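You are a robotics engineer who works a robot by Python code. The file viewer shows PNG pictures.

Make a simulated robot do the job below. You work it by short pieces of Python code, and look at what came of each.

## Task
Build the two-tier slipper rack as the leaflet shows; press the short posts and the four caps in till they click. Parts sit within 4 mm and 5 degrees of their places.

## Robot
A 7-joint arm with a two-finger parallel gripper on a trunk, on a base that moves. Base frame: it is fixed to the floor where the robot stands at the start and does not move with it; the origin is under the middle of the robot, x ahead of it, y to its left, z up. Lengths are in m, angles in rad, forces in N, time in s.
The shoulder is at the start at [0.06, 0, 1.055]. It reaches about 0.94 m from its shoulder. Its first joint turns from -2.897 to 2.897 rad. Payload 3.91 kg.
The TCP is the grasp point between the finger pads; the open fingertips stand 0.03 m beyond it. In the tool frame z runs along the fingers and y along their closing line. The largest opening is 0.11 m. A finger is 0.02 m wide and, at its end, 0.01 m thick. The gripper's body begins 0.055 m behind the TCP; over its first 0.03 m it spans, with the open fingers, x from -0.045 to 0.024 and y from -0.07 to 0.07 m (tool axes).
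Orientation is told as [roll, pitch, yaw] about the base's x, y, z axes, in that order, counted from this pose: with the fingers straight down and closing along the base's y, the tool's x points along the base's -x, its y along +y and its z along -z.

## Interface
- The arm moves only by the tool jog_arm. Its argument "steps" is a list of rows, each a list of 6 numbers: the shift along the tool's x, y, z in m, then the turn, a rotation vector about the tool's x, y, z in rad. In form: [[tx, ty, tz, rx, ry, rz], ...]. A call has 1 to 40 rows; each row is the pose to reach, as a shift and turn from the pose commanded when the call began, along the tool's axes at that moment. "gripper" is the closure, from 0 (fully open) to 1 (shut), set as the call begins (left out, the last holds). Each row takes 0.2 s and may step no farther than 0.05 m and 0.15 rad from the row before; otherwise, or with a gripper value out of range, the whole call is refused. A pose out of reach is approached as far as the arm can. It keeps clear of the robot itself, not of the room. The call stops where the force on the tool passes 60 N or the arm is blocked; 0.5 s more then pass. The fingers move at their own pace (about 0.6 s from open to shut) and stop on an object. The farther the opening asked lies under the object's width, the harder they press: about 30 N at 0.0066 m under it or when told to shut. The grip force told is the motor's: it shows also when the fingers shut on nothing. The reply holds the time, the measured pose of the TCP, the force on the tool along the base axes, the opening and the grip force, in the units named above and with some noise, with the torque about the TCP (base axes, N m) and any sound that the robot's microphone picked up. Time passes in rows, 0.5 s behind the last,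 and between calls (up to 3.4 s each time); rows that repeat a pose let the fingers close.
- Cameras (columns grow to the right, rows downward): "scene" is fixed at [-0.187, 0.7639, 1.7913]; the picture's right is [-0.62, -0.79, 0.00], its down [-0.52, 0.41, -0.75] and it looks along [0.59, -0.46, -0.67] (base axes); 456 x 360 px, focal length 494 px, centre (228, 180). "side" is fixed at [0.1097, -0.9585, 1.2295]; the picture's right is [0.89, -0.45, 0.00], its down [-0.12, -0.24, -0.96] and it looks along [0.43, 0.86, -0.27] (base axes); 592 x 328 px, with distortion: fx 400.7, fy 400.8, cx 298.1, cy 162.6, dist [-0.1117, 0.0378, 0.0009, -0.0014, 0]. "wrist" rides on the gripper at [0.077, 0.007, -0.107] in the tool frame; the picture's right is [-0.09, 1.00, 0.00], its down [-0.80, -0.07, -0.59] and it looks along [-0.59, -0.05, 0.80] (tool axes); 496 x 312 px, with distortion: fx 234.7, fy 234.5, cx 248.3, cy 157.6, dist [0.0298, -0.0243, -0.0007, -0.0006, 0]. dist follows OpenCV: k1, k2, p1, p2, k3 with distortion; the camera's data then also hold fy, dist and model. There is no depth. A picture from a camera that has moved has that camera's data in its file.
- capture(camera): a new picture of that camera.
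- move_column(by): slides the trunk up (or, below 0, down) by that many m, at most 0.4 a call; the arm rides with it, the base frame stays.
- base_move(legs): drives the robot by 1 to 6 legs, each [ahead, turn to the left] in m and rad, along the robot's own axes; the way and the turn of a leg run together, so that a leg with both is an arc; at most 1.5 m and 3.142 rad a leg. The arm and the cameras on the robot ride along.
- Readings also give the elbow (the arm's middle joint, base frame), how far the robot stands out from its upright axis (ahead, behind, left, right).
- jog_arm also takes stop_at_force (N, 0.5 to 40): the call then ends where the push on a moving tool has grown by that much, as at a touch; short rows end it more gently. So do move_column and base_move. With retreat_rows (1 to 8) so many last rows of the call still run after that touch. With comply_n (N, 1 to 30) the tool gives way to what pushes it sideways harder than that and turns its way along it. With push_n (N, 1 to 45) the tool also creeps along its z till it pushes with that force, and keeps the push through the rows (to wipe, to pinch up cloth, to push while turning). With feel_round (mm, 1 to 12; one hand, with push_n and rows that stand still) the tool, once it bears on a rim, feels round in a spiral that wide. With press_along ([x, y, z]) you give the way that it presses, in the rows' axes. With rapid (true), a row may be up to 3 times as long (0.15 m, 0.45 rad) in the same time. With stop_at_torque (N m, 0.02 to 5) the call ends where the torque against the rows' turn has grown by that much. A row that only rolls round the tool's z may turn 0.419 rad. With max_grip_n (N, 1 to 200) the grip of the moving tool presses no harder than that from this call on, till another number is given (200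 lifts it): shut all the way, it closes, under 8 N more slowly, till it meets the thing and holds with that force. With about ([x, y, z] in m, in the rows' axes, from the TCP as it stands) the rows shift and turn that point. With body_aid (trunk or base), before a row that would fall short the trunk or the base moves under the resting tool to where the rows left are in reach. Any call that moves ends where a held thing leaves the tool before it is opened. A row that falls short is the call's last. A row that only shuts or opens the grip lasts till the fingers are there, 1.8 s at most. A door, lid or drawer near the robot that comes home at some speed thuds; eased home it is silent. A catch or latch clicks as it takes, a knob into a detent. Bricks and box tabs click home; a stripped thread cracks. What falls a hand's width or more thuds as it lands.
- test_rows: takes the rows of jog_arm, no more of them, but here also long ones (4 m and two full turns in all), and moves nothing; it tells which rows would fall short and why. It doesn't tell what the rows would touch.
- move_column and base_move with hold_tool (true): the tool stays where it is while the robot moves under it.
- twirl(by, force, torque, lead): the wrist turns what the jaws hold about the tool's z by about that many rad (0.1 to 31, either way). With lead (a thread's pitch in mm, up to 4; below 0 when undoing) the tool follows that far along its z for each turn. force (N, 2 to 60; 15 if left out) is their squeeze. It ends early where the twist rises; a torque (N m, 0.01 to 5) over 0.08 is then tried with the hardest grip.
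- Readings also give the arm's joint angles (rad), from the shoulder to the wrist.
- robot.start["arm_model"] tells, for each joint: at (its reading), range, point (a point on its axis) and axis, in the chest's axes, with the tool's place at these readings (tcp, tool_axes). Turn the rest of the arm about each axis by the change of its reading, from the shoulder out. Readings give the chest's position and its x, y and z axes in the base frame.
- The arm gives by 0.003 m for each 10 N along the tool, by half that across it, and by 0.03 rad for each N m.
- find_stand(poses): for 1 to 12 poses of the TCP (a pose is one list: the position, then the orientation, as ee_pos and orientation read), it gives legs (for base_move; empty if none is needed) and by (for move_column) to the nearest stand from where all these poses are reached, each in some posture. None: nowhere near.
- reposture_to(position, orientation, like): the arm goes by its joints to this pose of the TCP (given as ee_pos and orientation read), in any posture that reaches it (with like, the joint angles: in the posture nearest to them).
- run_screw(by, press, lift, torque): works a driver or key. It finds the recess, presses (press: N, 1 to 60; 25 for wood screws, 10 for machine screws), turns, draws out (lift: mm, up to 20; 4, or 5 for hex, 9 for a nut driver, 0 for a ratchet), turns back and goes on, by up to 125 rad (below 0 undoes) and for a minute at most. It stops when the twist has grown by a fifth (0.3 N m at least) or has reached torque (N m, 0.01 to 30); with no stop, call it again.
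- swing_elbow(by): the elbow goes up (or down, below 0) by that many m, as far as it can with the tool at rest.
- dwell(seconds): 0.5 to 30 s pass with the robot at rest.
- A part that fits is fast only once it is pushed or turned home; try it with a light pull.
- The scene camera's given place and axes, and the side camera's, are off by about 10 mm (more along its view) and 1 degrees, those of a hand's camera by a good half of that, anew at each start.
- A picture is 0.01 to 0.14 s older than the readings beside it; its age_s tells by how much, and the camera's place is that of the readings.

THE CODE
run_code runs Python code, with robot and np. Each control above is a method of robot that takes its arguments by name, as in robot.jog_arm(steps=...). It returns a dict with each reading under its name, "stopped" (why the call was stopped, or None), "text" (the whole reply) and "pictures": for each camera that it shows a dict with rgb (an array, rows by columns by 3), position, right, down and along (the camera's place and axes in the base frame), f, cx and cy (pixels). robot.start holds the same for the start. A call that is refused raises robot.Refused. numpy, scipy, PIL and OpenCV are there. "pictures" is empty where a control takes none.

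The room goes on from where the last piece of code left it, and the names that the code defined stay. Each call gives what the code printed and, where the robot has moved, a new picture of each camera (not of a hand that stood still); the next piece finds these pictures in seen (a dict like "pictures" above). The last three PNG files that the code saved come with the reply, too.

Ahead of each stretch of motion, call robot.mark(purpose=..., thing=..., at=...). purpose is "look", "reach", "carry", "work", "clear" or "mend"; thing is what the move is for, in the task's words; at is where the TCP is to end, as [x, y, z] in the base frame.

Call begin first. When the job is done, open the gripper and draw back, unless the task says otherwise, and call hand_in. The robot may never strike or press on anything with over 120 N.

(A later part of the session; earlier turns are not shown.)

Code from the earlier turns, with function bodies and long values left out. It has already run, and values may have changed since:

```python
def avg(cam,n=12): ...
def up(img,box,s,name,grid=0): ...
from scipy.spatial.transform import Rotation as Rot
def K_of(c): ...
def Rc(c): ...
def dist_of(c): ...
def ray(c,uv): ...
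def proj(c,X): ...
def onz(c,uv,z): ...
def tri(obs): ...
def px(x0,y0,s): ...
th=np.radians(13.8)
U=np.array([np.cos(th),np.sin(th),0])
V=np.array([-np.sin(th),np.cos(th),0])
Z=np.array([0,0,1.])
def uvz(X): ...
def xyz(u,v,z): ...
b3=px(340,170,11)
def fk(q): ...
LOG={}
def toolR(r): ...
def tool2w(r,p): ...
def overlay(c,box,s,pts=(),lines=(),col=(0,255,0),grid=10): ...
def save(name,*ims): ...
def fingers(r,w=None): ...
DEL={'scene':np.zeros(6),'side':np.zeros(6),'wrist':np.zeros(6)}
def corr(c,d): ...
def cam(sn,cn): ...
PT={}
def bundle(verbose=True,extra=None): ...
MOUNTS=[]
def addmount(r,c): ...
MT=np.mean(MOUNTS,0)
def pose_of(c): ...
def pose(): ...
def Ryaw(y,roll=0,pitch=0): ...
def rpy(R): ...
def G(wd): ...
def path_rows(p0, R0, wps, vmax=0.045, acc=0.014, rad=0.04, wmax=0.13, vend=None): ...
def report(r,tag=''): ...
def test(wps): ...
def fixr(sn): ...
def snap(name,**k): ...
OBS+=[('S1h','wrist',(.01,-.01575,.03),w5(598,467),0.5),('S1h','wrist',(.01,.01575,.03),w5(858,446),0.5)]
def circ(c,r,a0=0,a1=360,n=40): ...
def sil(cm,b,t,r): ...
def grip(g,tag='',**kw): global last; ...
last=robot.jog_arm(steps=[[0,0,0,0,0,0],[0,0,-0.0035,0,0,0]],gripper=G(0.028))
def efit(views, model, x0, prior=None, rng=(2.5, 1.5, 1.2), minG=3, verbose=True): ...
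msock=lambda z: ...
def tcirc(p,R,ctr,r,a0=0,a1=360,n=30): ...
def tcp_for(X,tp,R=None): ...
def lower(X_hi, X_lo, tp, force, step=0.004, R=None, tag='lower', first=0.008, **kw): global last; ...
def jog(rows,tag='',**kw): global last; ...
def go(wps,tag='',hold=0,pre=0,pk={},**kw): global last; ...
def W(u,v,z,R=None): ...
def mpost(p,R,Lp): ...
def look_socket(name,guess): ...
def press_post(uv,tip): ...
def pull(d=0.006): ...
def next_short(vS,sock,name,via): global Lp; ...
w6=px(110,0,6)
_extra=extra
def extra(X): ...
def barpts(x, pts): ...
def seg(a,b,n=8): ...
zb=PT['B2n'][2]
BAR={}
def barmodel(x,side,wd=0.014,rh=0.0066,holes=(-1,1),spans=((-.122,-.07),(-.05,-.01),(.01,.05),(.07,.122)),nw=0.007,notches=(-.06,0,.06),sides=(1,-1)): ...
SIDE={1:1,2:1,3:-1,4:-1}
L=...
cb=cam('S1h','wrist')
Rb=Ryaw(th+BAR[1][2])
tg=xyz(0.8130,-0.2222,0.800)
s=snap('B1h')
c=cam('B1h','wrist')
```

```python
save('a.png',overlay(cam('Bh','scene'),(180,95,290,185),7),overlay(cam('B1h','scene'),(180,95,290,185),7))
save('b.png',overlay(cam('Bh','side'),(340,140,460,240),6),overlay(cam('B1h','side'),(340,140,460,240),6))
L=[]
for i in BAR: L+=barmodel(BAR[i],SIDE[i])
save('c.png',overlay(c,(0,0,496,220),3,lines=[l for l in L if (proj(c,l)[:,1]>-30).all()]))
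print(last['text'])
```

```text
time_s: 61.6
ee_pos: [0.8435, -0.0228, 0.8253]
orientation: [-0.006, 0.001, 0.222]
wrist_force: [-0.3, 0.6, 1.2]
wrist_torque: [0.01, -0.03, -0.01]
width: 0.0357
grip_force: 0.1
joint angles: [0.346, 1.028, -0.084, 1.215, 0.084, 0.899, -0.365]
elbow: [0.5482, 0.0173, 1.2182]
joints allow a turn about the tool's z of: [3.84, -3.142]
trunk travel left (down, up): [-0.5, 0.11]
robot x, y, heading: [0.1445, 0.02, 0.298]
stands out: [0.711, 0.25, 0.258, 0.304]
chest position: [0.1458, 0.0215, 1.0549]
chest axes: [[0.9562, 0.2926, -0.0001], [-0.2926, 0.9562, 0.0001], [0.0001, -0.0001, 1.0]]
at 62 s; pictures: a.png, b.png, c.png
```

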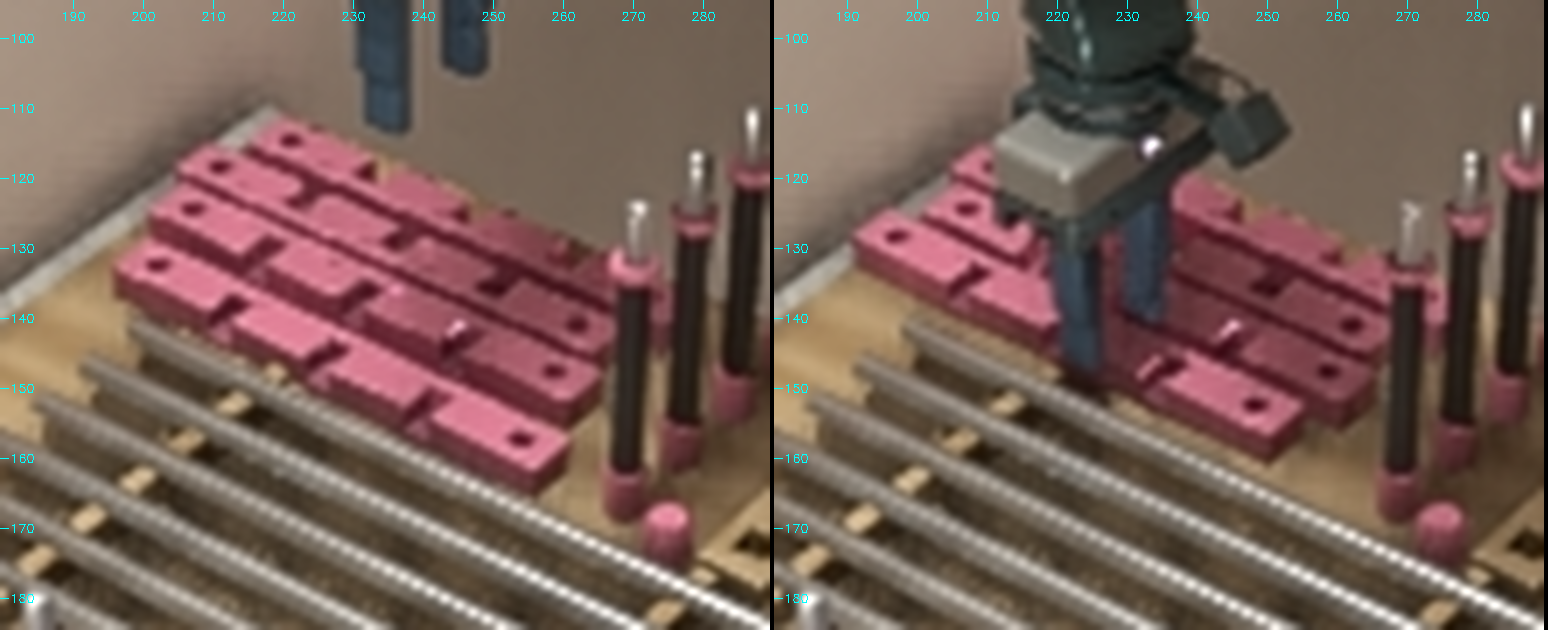

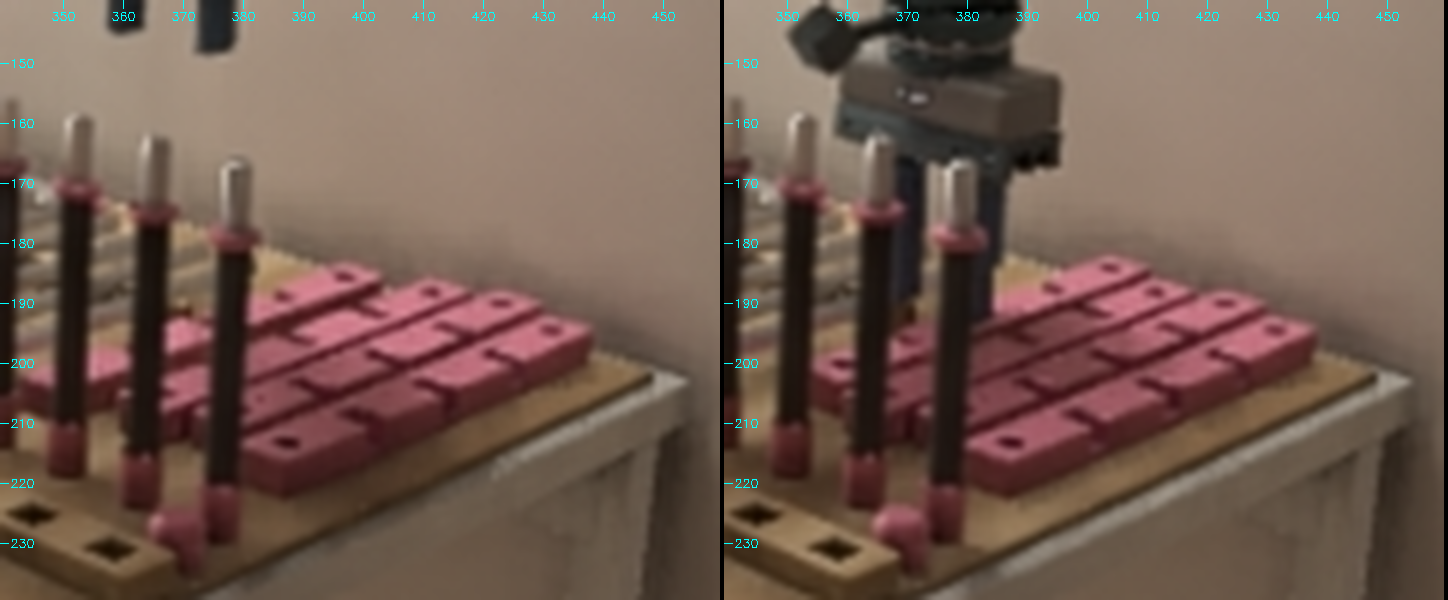

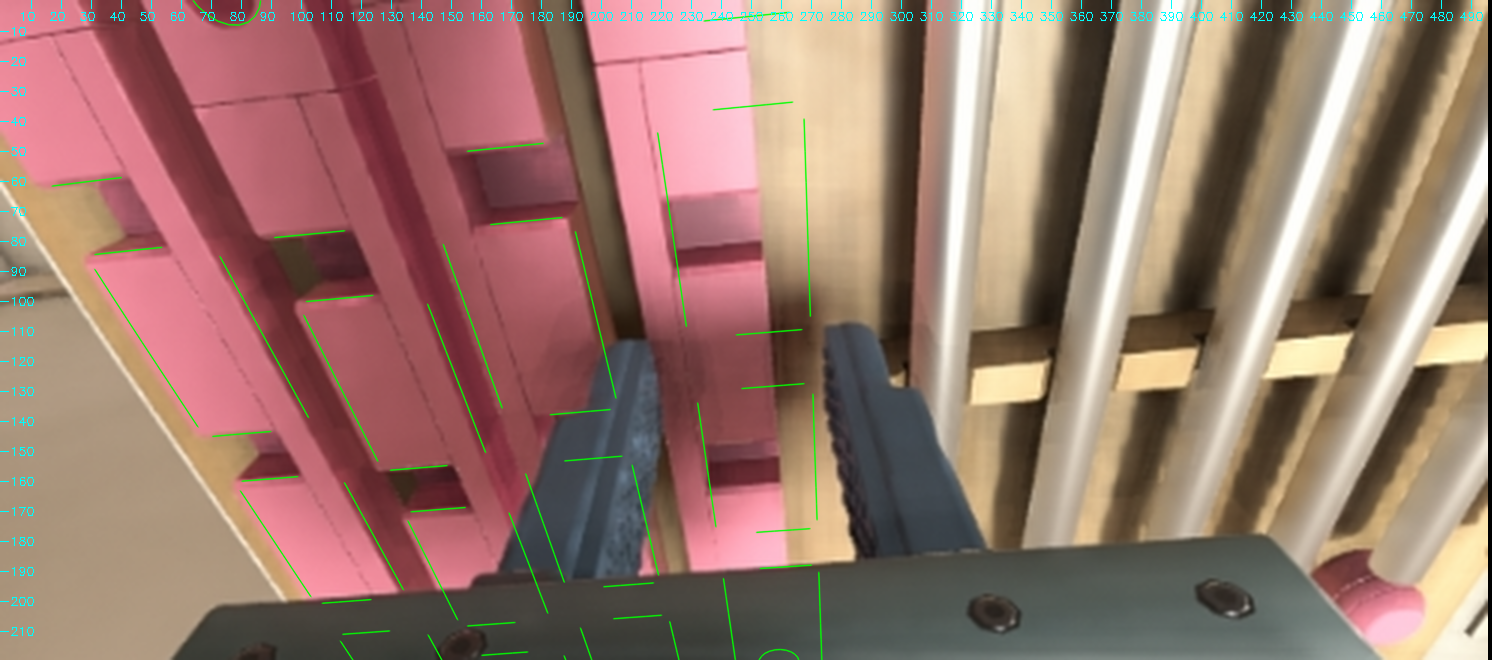

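```python
s=snap('B1h2'); c=cam('B1h2','wrist'); cs=cam('B1h2','scene')
print(np.abs(LOG['B1h2']['wrist']['rgb'].astype(int)-LOG['B1h']['wrist']['rgb']).mean())
q7=px(180,95,7)
print(uvz(onz(cs,q7(896-774,236),zb)),uvz(onz(cs,q7(1254-774,404),zb)))
print(uvz(onz(cs,q7(157,265),zb)),uvz(onz(cs,q7(520,438),zb)))
wq=px(170,0,6)
print(uvz(onz(c,wq(497,378),zb)),uvz(onz(c,wq(540,965),zb)))
def mB(x,c):
    b=[x[0],x[1],x[2],zb]
    return barmodel(b,1,holes=(),spans=((-.11,-.07),(-.05,-.01),(.01,.035)),sides=(1,),notches=(-.06,0))+barmodel(b,1,holes=(),spans=((-.11,-.07),(-.07,-.04),(.0,.035)),sides=(-1,),notches=())
x=efit([c],mB,[0.8485,-0.2305,0.0],rng=(4,2,1.2))
BAR[1][:3]=x
save('a.png',overlay(c,(170,0,330,200),6,lines=mB(x,c)+barmodel(BAR[2],1,holes=())))
for a_ in (-.06,-.03,0,.03,.06):
    e1=uvz(barpts(BAR[1],[a_,-.014,0])[0]); print(a_,'gap to B2',e1[1]-(BAR[2][1]+.014+BAR[2][2]*(e1[0]-BAR[2][0])))
```

```text
1.1435199545078578
[ 0.9566 -0.2313  0.7855] [ 0.7368 -0.2294  0.7855]
[ 0.9272 -0.2231  0.7855] [ 0.7074 -0.2202  0.7855]
[ 0.7792 -0.2164  0.7855] [ 0.8536 -0.2176  0.7855]
efit [ 0.8465 -0.2312 -0.0119] n 57 / 64 rms px 0.32
-0.06 gap to B2 0.010542392220135949
-0.03 gap to B2 0.010376124481275839
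0 gap to B2 0.010209856742415757
0.03 gap to B2 0.01004358900355573
0.06 gap to B2 0.009877321264695677
at 62 s; pictures: a.png
```

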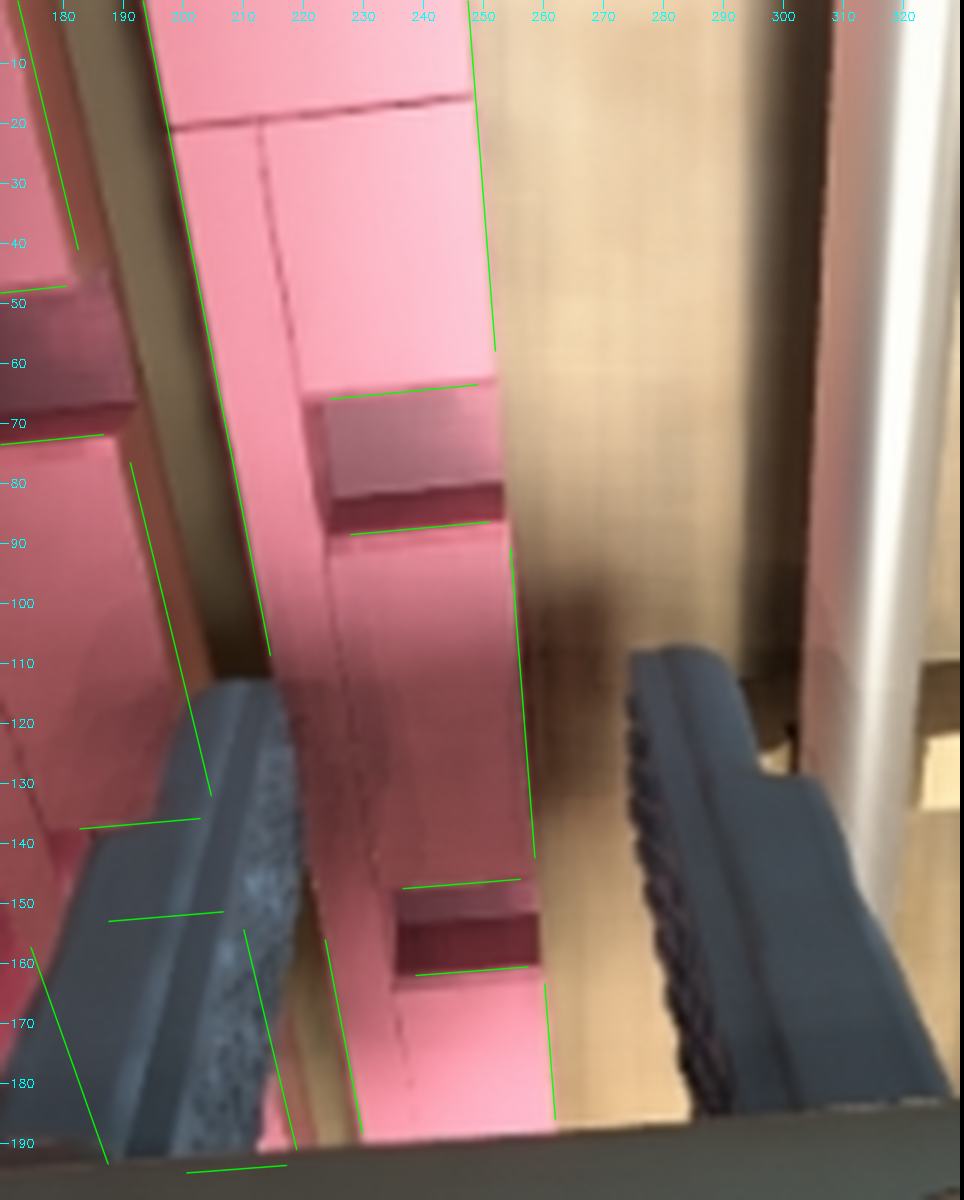

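```python
def bar_grip_pose(i,z):
    Rb=Ryaw(th+BAR[i][2]-SIDE[i]*np.pi/2)
    X=barpts(BAR[i],[0,SIDE[i]*0.007,0])[0]; X[2]=z
    return X,Rb
X,Rb=bar_grip_pose(1,0.826)
p,R=pose()
print(test([(X,Rb),(X-0.02*Z,Rb)]))
robot.mark(purpose='mend',thing='side bar',at=list(X))
Rm=Ryaw(th-0.02-0.25); Rm2=Ryaw(th-0.02-1.35)
go([(p+0.014*Z+0.005*U,Rm),(X+0.014*Z,Rm2),(X,Rb)],gripper=0.0,pk=dict(wmax=0.145,acc=0.02))
s=snap('B1h3'); c=cam('B1h3','wrist')
save('a.png',overlay(c,(40,40,456,200),3,lines=barmodel(BAR[1],1)+fingers(s['r'])))
```

```text
every row is in reach
 n=13 t 64.6 uvz [ 0.844  -0.2223  0.8248] rpy [ 0.0002  0.0031 -1.587 ] F [-0.2 -0.1  0. ] T [ 0.01 -0.   -0.02] w 0.1103 g 0.1 stop None ["joints allow a turn about the tool's z of: [2.094, -4.538]"]
at 65 s; pictures: scene, wrist, side, a.png
```

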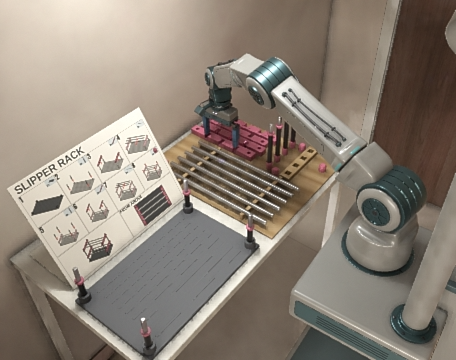

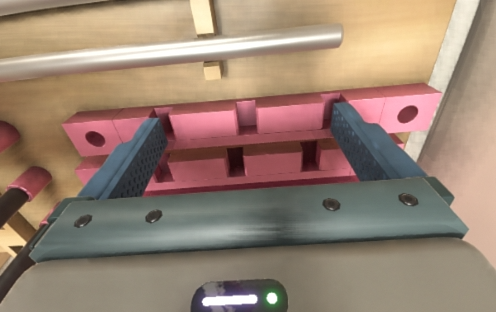

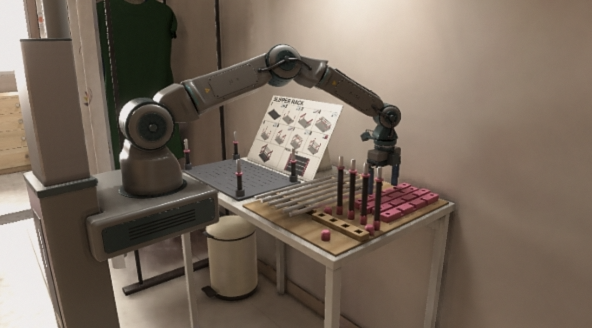

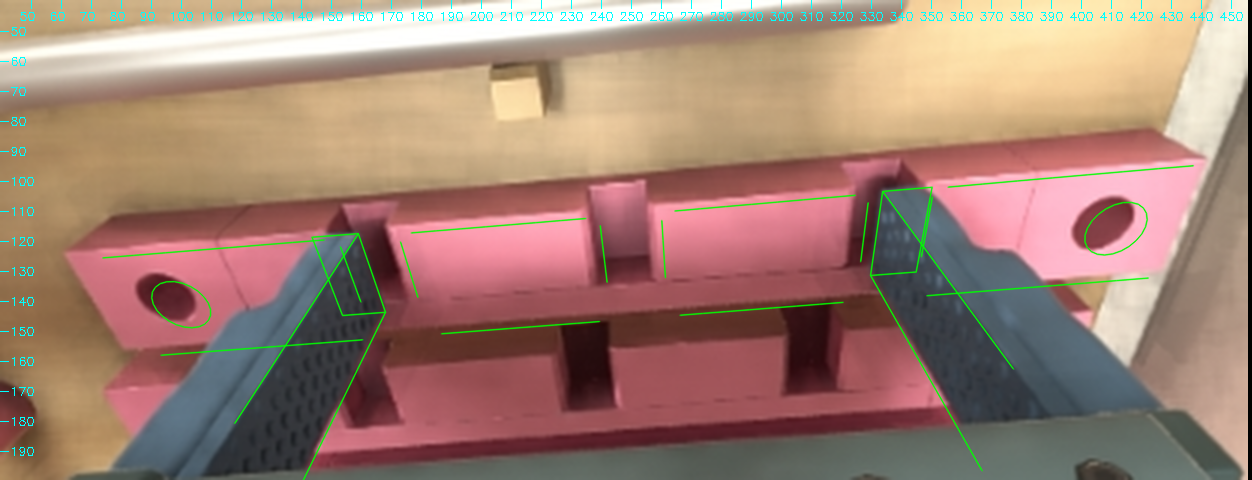

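```python
def mB(x,c,side=1):
    b=[x[0],x[1],x[2],x[3]]
    L=barmodel(b,side,holes=(-1,1),spans=((-.122,-.09),(-.048,-.012),(.012,.048),(.09,.122)),sides=(side,),notches=(0,),rh=0.0065)
    return L
x=efit([c],mB,[0.8435,-0.2298,-0.012,zb],[.01,.01,.1,.01],rng=(3,2,1.2))
B1t=x.copy()
save('a.png',overlay(c,(40,40,456,200),3,lines=mB(x,c)+barmodel(BAR[2],1)))
cs=cam('B1h3','scene'); 
save('b.png',overlay(cam('B1h2','scene'),(180,95,290,185),7),overlay(cs,(180,95,290,185),7,lines=fingers(s['r'])))
save('c.png',overlay(cam('B1h3','side'),(340,140,460,240),8,lines=fingers(s['r'])))
print(uvz(onz(c,(211.3,71.5),0.782)),MOUNTS[-1],MT)
```

```text
efit [ 0.8437 -0.2295 -0.0151  0.785 ] n 88 / 88 rms px 0.23
[ 0.8256 -0.1901  0.782 ] [ 0.0786  0.0062 -0.1068 -0.4803 -0.5269  1.598 ] [ 0.0772  0.0074 -0.1072 -0.4807 -0.5265  1.5959]
at 65 s; pictures: a.png, b.png, c.png
```

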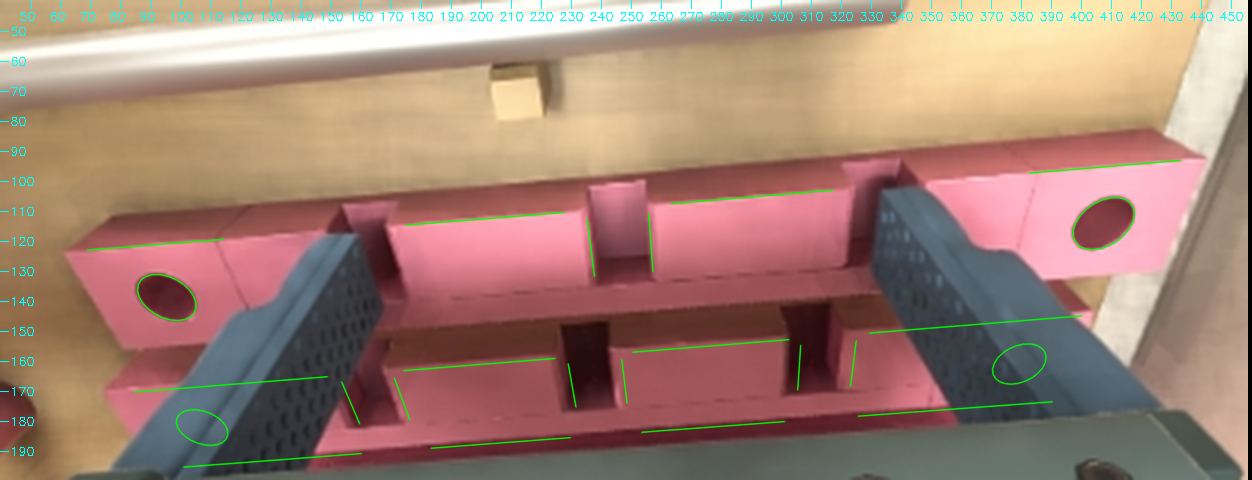

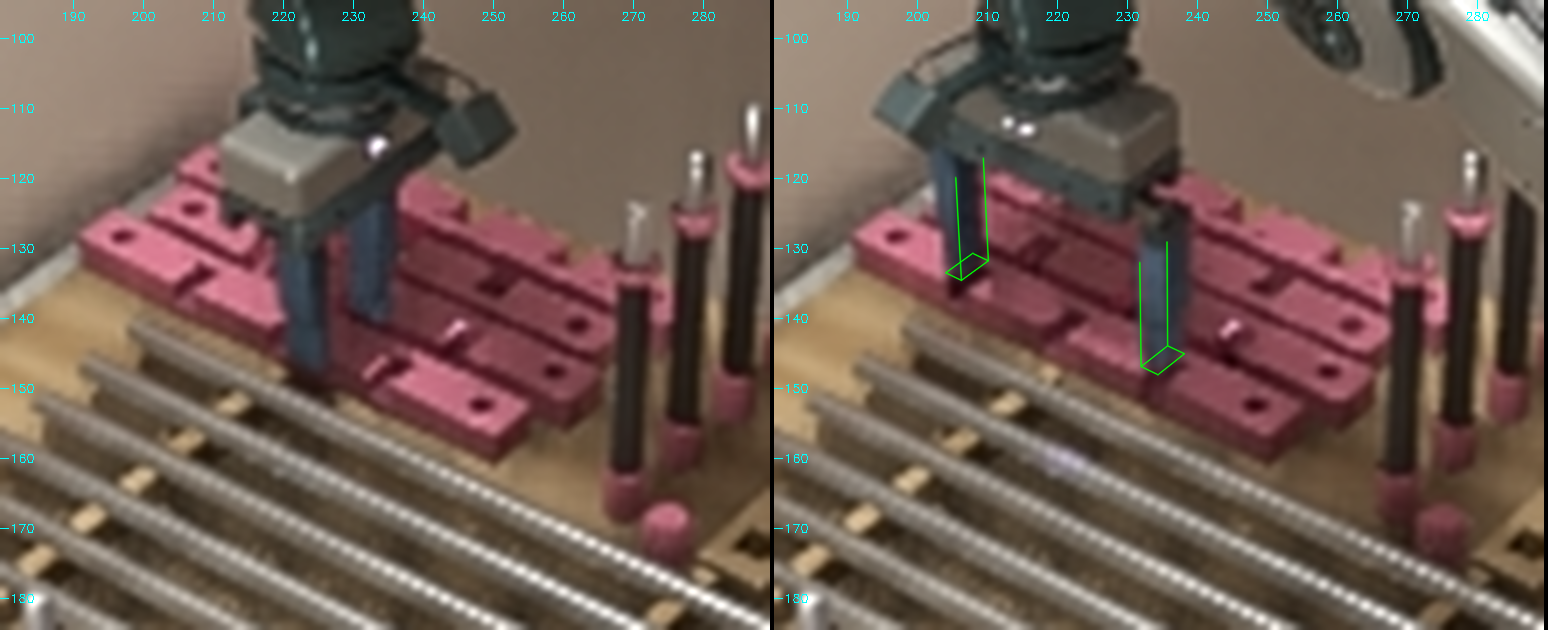

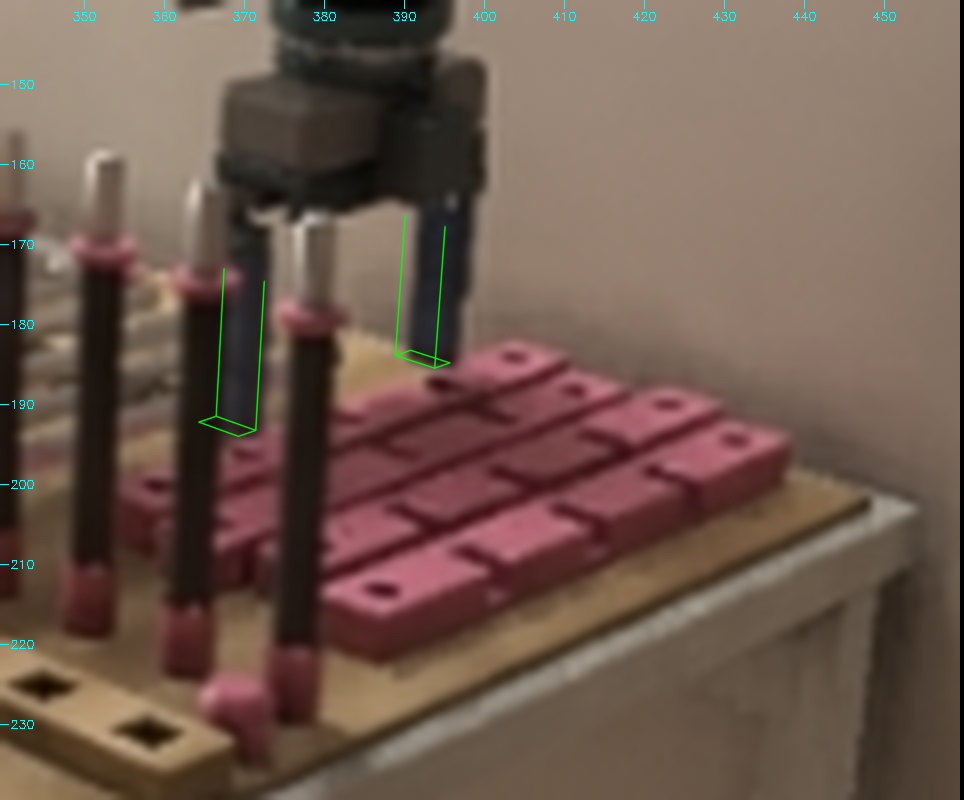

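```python
BAR1_old=BAR[1].copy(); BAR[1]=B1t.copy()
X,Rb=bar_grip_pose(1,0.8045)
robot.mark(purpose='reach',thing='side bar',at=list(X))
p,R=lower(X+0.014*Z,X,np.zeros(3),4,R=Rb)
assert last['stopped'] is None
snap('B1o')
grip(1.0,'shut')
s=snap('B1g'); c=cam('B1g','wrist')
save('a.png',overlay(c,(40,40,456,200),3,lines=barmodel(BAR[1],1)))
```

```text
lower t 66.2 uvz [ 0.8446 -0.2229  0.8041] rpy [-0.0003  0.0026 -1.5838] F [-0.2 -0.   0.4] T [0.01 0.01 0.  ] w 0.1103 g 0.1 stop None ["joints allow a turn about the tool's z of: [2.094, -4.538]"]
   point at [ 0.8446 -0.2229  0.8041]
shut t 67.1 uvz [ 0.8444 -0.2241  0.8036] rpy [ 0.0027  0.0005 -1.585 ] F [-0.2  0.4  0.2] T [-0.02 -0.1  -0.01] w 0.1054 g 30.1 stop None ['mean force: [-0.08, -0.19, 0.21]', "joints allow a turn about the tool's z of: [2.094, -4.538]"]
at 67 s; pictures: scene, wrist, side, a.png
```

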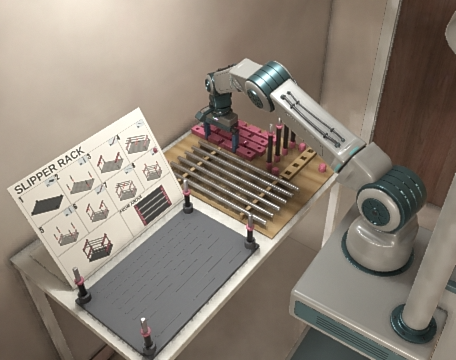

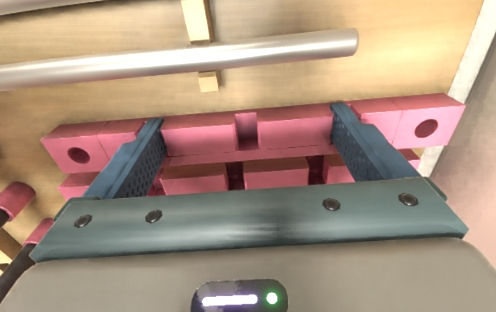

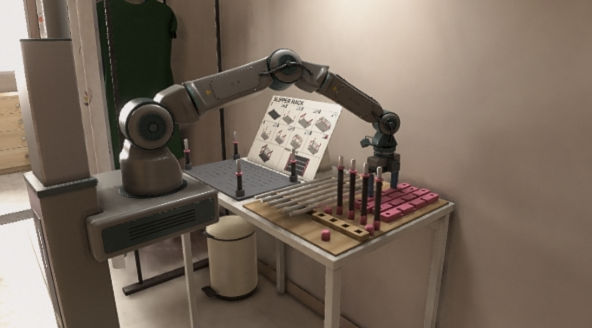

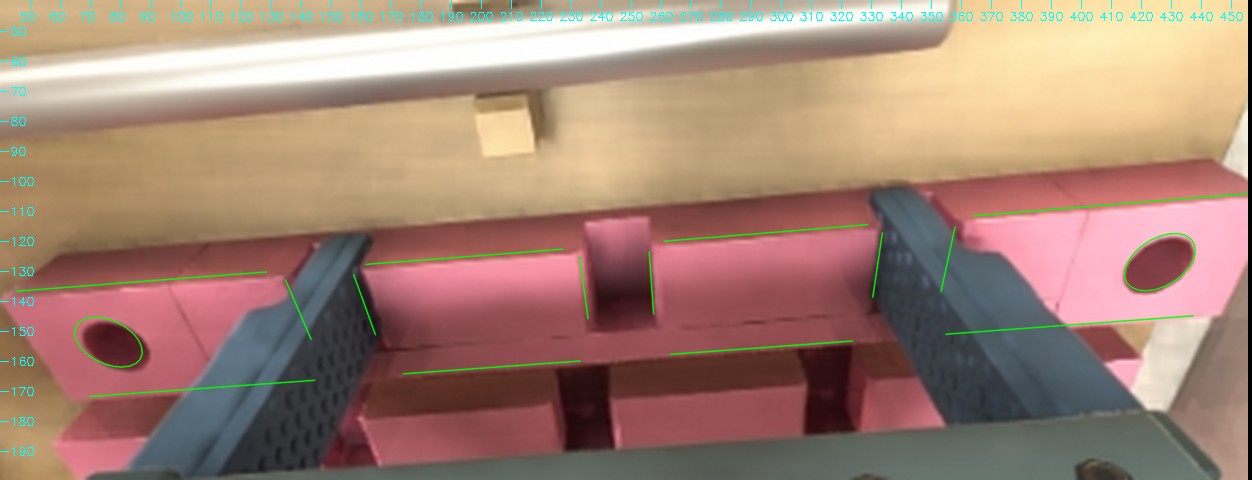

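```python
def tbar(x):  # bar pose in the tool: x=[tx,ty,tz, yaw, roll(about tool x), pitch]; returns function for bar-frame points
    Rb_=Rot.from_euler('zxy',x[3:6]).as_matrix()
    # bar frame: a along tool y, b toward the open side (tool +x), c up (tool -z)
    return lambda P:np.array(x[:3])+(np.atleast_2d(P)@np.array([[0,1,0],[1,0,0],[0,0,-1.]]))@Rb_.T
def held_model(p,R):
    def m(x,c):
        f=tbar(x); t=np.linspace(0,2*np.pi,24); L=[]
        for hs in (-1,1): L.append(np.stack([hs*.11+.0065*np.cos(t),.0065*np.sin(t),0*t],1))
        for a0,a1 in ((-.122,-.09),(-.045,-.012),(.012,.045),(.09,.122)):
            L.append(seg([a0,.014,0],[a1,.014,0])); L.append(seg([a0,.014,-.02],[a1,.014,-.02]))
        for a0,a1 in ((-.122,-.098),(-.04,-.012),(.012,.04),(.098,.122)): L.append(seg([a0,-.014,0],[a1,-.014,0]))
        for sg in (1,-1): L.append(seg([sg*.007,-.003,0],[sg*.007,.012,0],4))
        return [p+f(l)@R.T for l in L]
    return m
def fit_held(c,x0):
    p,R=pose_of_corr(c)
    return efit([c],held_model(p,R),x0,[.005,.005,.005,.05,.05,.01],rng=(2.5,1.5,1.2))
def pose_of_corr(c): return c['_p'],c['_R']
def cam(sn,cn):
    o=corr(LOG[sn][cn],DEL[cn])
    if cn=='wrist': o['_p'],o['_R']=pose_of(LOG[sn][cn])
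    return o
HB=fit_held(cam('B1g','wrist'),[-0.0055,0,0.0186,0,0,0])
Rr=Ryaw(th-0.0023-np.pi/2)
p,R=pose(); u,v,_=uvz(p)
tg=xyz(0.620,0.0747+0.0065,0.943)
robot.mark(purpose='carry',thing='side bar',at=list(tg))
go([(xyz(u,v,0.93),R),(xyz(0.66,0.04,0.965),Rr),(tg,Rr)],pk=dict(rad=[0.06,0.04],vmax=0.04,acc=0.012))
s=snap('B1p'); c=cam('B1p','wrist')
HB=fit_held(c,HB)
PIN={'FR':uvz(PT['FR'])[:2],'NR':uvz(PT['NR'])[:2],'FL':uvz(PT['FL'])[:2],'NL':uvz(PT['NL'])[:2]}
def pinlines(c,uv,zt=0.8888,zc=0.8445):
    return [circ(xyz(*uv,zt),.0035),circ(xyz(*uv,zc),.011)]+sil(c,xyz(*uv,zc),xyz(*uv,zt-.006),.006)
L=held_model(c['_p'],c['_R'])(HB,c)+pinlines(c,PIN['FR'])+pinlines(c,PIN['NR'])
save('a.png',overlay(c,(40,50,180,190),5,lines=L),overlay(c,(320,30,460,170),5,lines=L))
```

```text
efit [-0.007   0.      0.0192 -0.0006  0.0038 -0.0163] n 151 / 152 rms px 0.25
 n=15 t 70.5 uvz [0.6186 0.0806 0.9448] rpy [-0.0025 -0.0046 -1.5759] F [-0.1 -0.2 -0.3] T [-0.04 -0.   -0.02] w 0.1054 g 29.6 stop None ["joints allow a turn about the tool's z of: [2.269, -5.76]"]
efit [-0.0071  0.0001  0.0192 -0.0005  0.0044 -0.0067] n 148 / 152 rms px 0.37
at 71 s; pictures: scene, wrist, side, a.png
```

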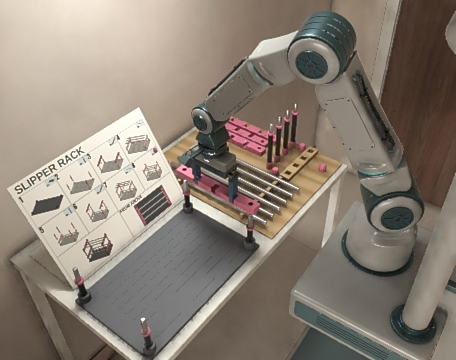

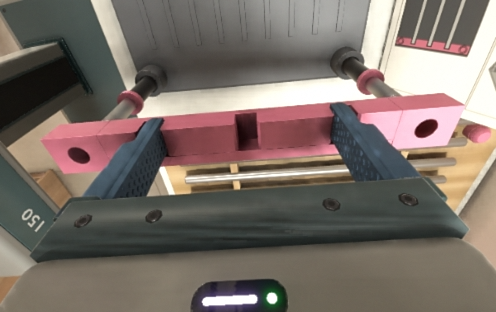

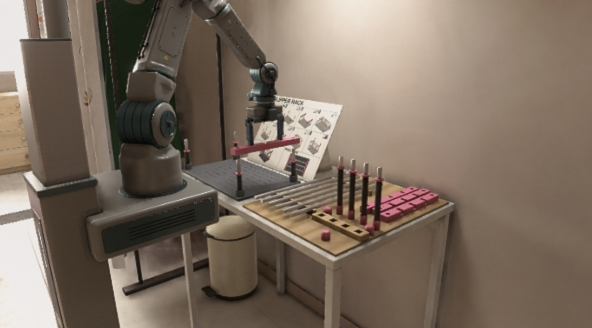

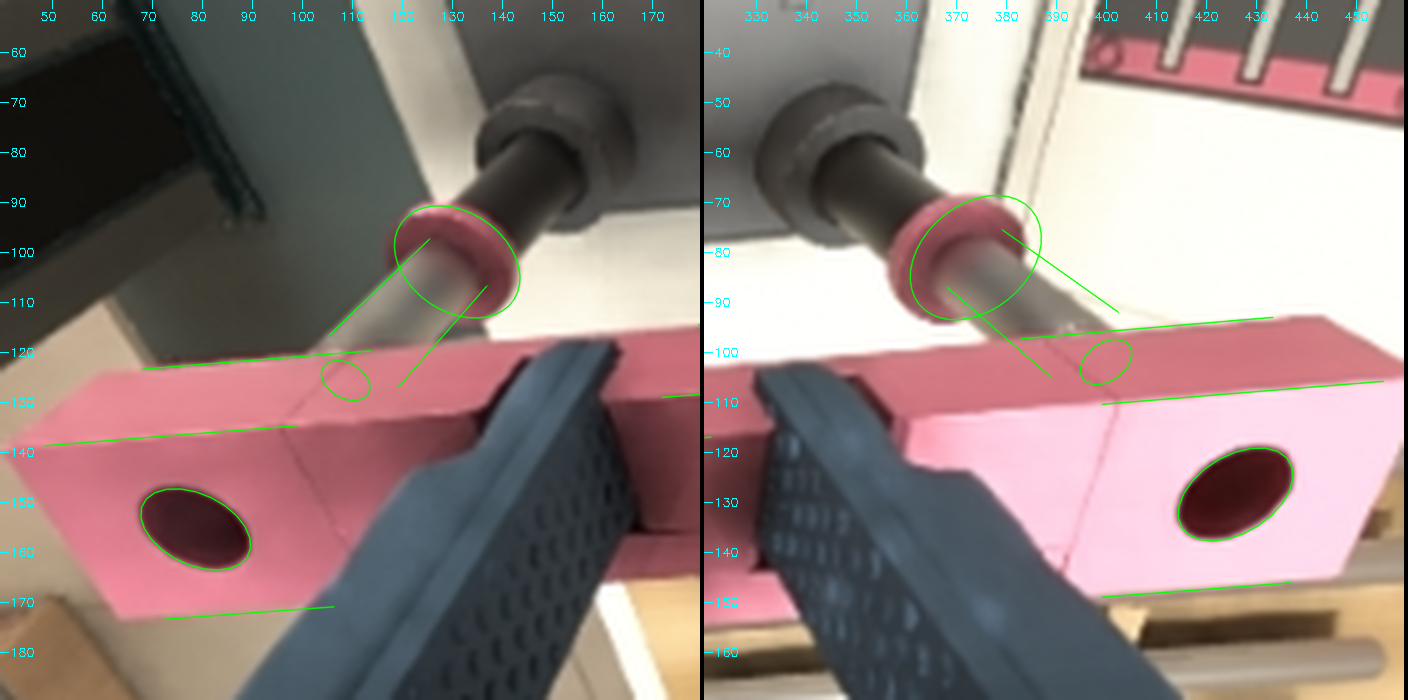

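```python
def pair_model(side,tube=(0.012,0.045),pinlen=0.025,half=0.11):
    a0=90 if side==1 else -90
    def m(x,c):
        L=[]
        for hs in (-1,1):
            uv=(x[0]+hs*half*np.cos(x[2]),x[1]+hs*half*np.sin(x[2])); X=xyz(*uv,x[3])
            d=uvz(c['position']-X); ac=np.degrees(np.arctan2(d[1],d[0]))
            L+=[circ(X,.011,ac+85,ac+130,8),circ(X,.011,ac-130,ac-85,8),circ(X-.006*Z,.011,ac-70,ac+70,14)]
            L+=sil(c,X+.01*Z,X+pinlen*Z,.006)+sil(c,X-(tube[0]+.01)*Z,X-tube[1]*Z,.008)
        return L
    return m
pm=pair_model(1)
xp=efit([c],pm,[0.6190,0.0747,-0.002,0.8445],[.01,.01,.05,.003],rng=(3,2,1.2))
f=tbar(HB); p,R=c['_p'],c['_R']
print('holes (bottom)',[uvz(p+R@f([a_,0,-.02])[0]) for a_ in (-.11,.11)])
print('pins',[(xp[0]+h_*.11,xp[1]+h_*.11*xp[2]) for h_ in (-1,1)])
L=pm(xp,c)
save('a.png',overlay(c,(90,50,180,130),8,lines=L),overlay(c,(320,35,410,115),8,lines=L))
```

```text
efit [ 0.6188  0.0736 -0.001   0.8448] n 134 / 156 rms px 0.43
holes (bottom) [array([0.5084, 0.0737, 0.9064]), array([0.7284, 0.0727, 0.9049])]
pins [(np.float64(0.5088064328766183), np.float64(0.07369385367156067)), (np.float64(0.7288064328766183), np.float64(0.0734742210465972))]
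at 71 s; pictures: a.png
```

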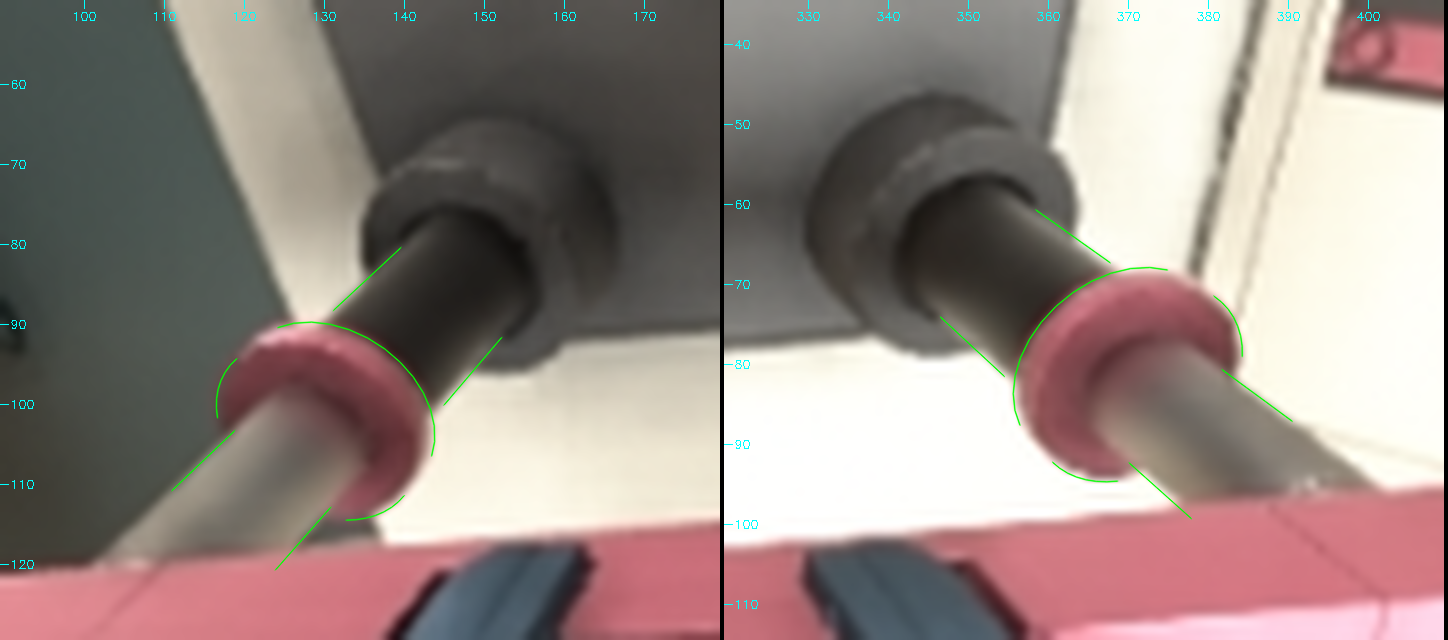

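```python
def bar_target(HB,yaw,side,usepitch=0.6):
    # tool rotation that makes the held bar level and at the given yaw
    Rb_=Rot.from_euler('zxy',[HB[3],HB[4],HB[5]*usepitch]).as_matrix()
    return Ryaw(th+yaw-side*np.pi/2)@Rb_.T
Rt=bar_target(HB,xp[2],1); tp=tbar(HB)([0,0,-.02])[0]
robot.mark(purpose='carry',thing='side bar',at=list(tcp_for(xyz(xp[0],xp[1],xp[3]),tp,Rt)))
p,R=lower(xyz(xp[0],xp[1],0.897),xyz(xp[0],xp[1],xp[3]-0.002),tp,5,R=Rt,step=0.005)
s=snap('B1d'); c=cam('B1d','wrist')
save('a.png',overlay(c,(40,50,180,190),5),overlay(c,(320,30,460,170),5))
save('b.png',overlay(cam('B1d','side'),(220,120,320,200),10))
```

```text
lower t 74.0 uvz [0.6205 0.0822 0.8831] rpy [ 0.003   0.0024 -1.5673] F [-0.6  1.5  1.3] T [-0.02  0.07 -0.02] w 0.1054 g 30.5 stop stopped in row 13: the force on the tool changed by as much as was asked; the commanded pose now lies on the row's line, as far along as the tool got ["joints allow a turn about the tool's z of: [2.269, -5.76]", "stopped in row 13: the force on the tool changed by as much as was asked; the commanded pose now lies on the row's line, as far along as the tool got"]
   point at [0.6206 0.075  0.8439]
at 74 s; pictures: scene, wrist, side, a.png, b.png
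```

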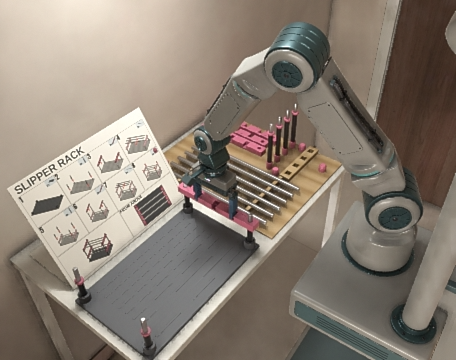

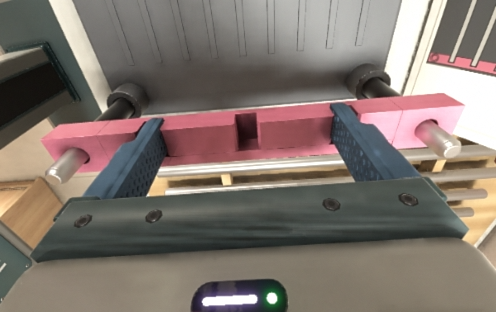

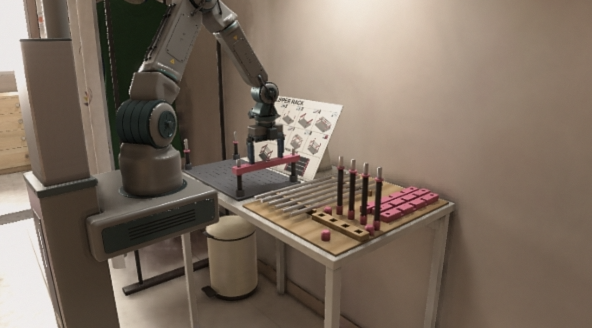

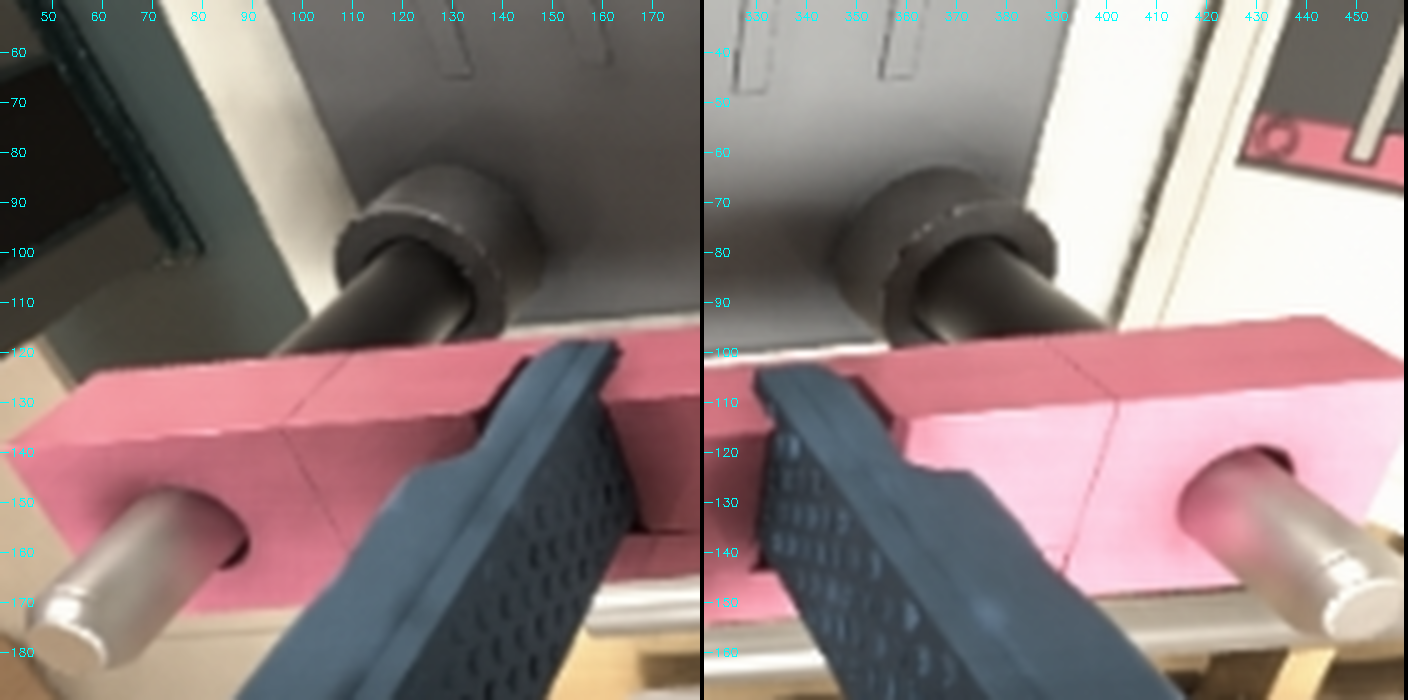

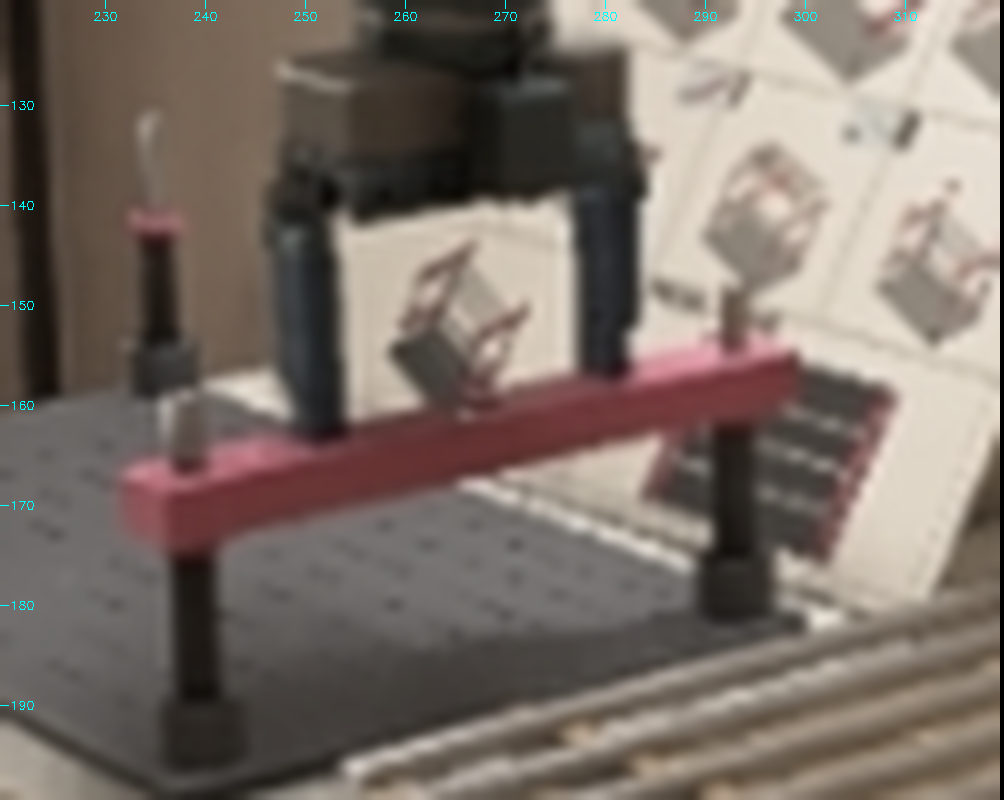

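```python
def bar_grip_pose(i,z):
    Rb=Ryaw(th+BAR[i][2]-np.pi/2)
    X=barpts(BAR[i],[0,SIDE[i]*0.007,0])[0]; X[2]=z
    return X,Rb
for i in (2,3,4): BAR[i][:2]+=[-0.0028,0.0017]
X,Rb=bar_grip_pose(4,0.828)
print(test([(X+0.12*Z,Rb),(X,Rb),(X-0.025*Z,Rb)]))
p,R=pose(); u,v,_=uvz(p)
robot.mark(purpose='clear',thing='side bar',at=list(p+0.06*Z))
grip(0.0,'open'); snap('B1r')
robot.mark(purpose='reach',thing='side bar',at=list(X))
go([(xyz(u,v,0.975),R),(xyz(0.80,-0.15,0.975),Rb),(X+0.08*Z,Rb),(X,Rb)],pk=dict(rad=[0.05,0.08,0.04]))
s=snap('B4h'); c=cam('B4h','wrist')
save('a.png',overlay(c,(40,40,456,200),3,lines=barmodel(BAR[4],-1)+fingers(s['r'])))
```

```text
every row is in reach
open t 74.6 uvz [0.6205 0.0822 0.8829] rpy [ 0.0028  0.0019 -1.5675] F [ 0.1 -0.4 -0.3] T [-0.02  0.   -0.02] w 0.11 g 0.0 stop None ['mean force: [-0.34, 0.27, 0.28]', "joints allow a turn about the tool's z of: [2.269, -5.76]"]
 n=17 t 78.5 uvz [ 0.8267 -0.3492  0.8269] rpy [ 0.0009  0.0029 -1.5831] F [ 1.2 -0.2  0.6] T [ 0.01 -0.   -0.01] w 0.11 g 0.1 stop None ["joints allow a turn about the tool's z of: [2.269, -4.189]"]
at 78 s; pictures: scene, wrist, side, a.png
```

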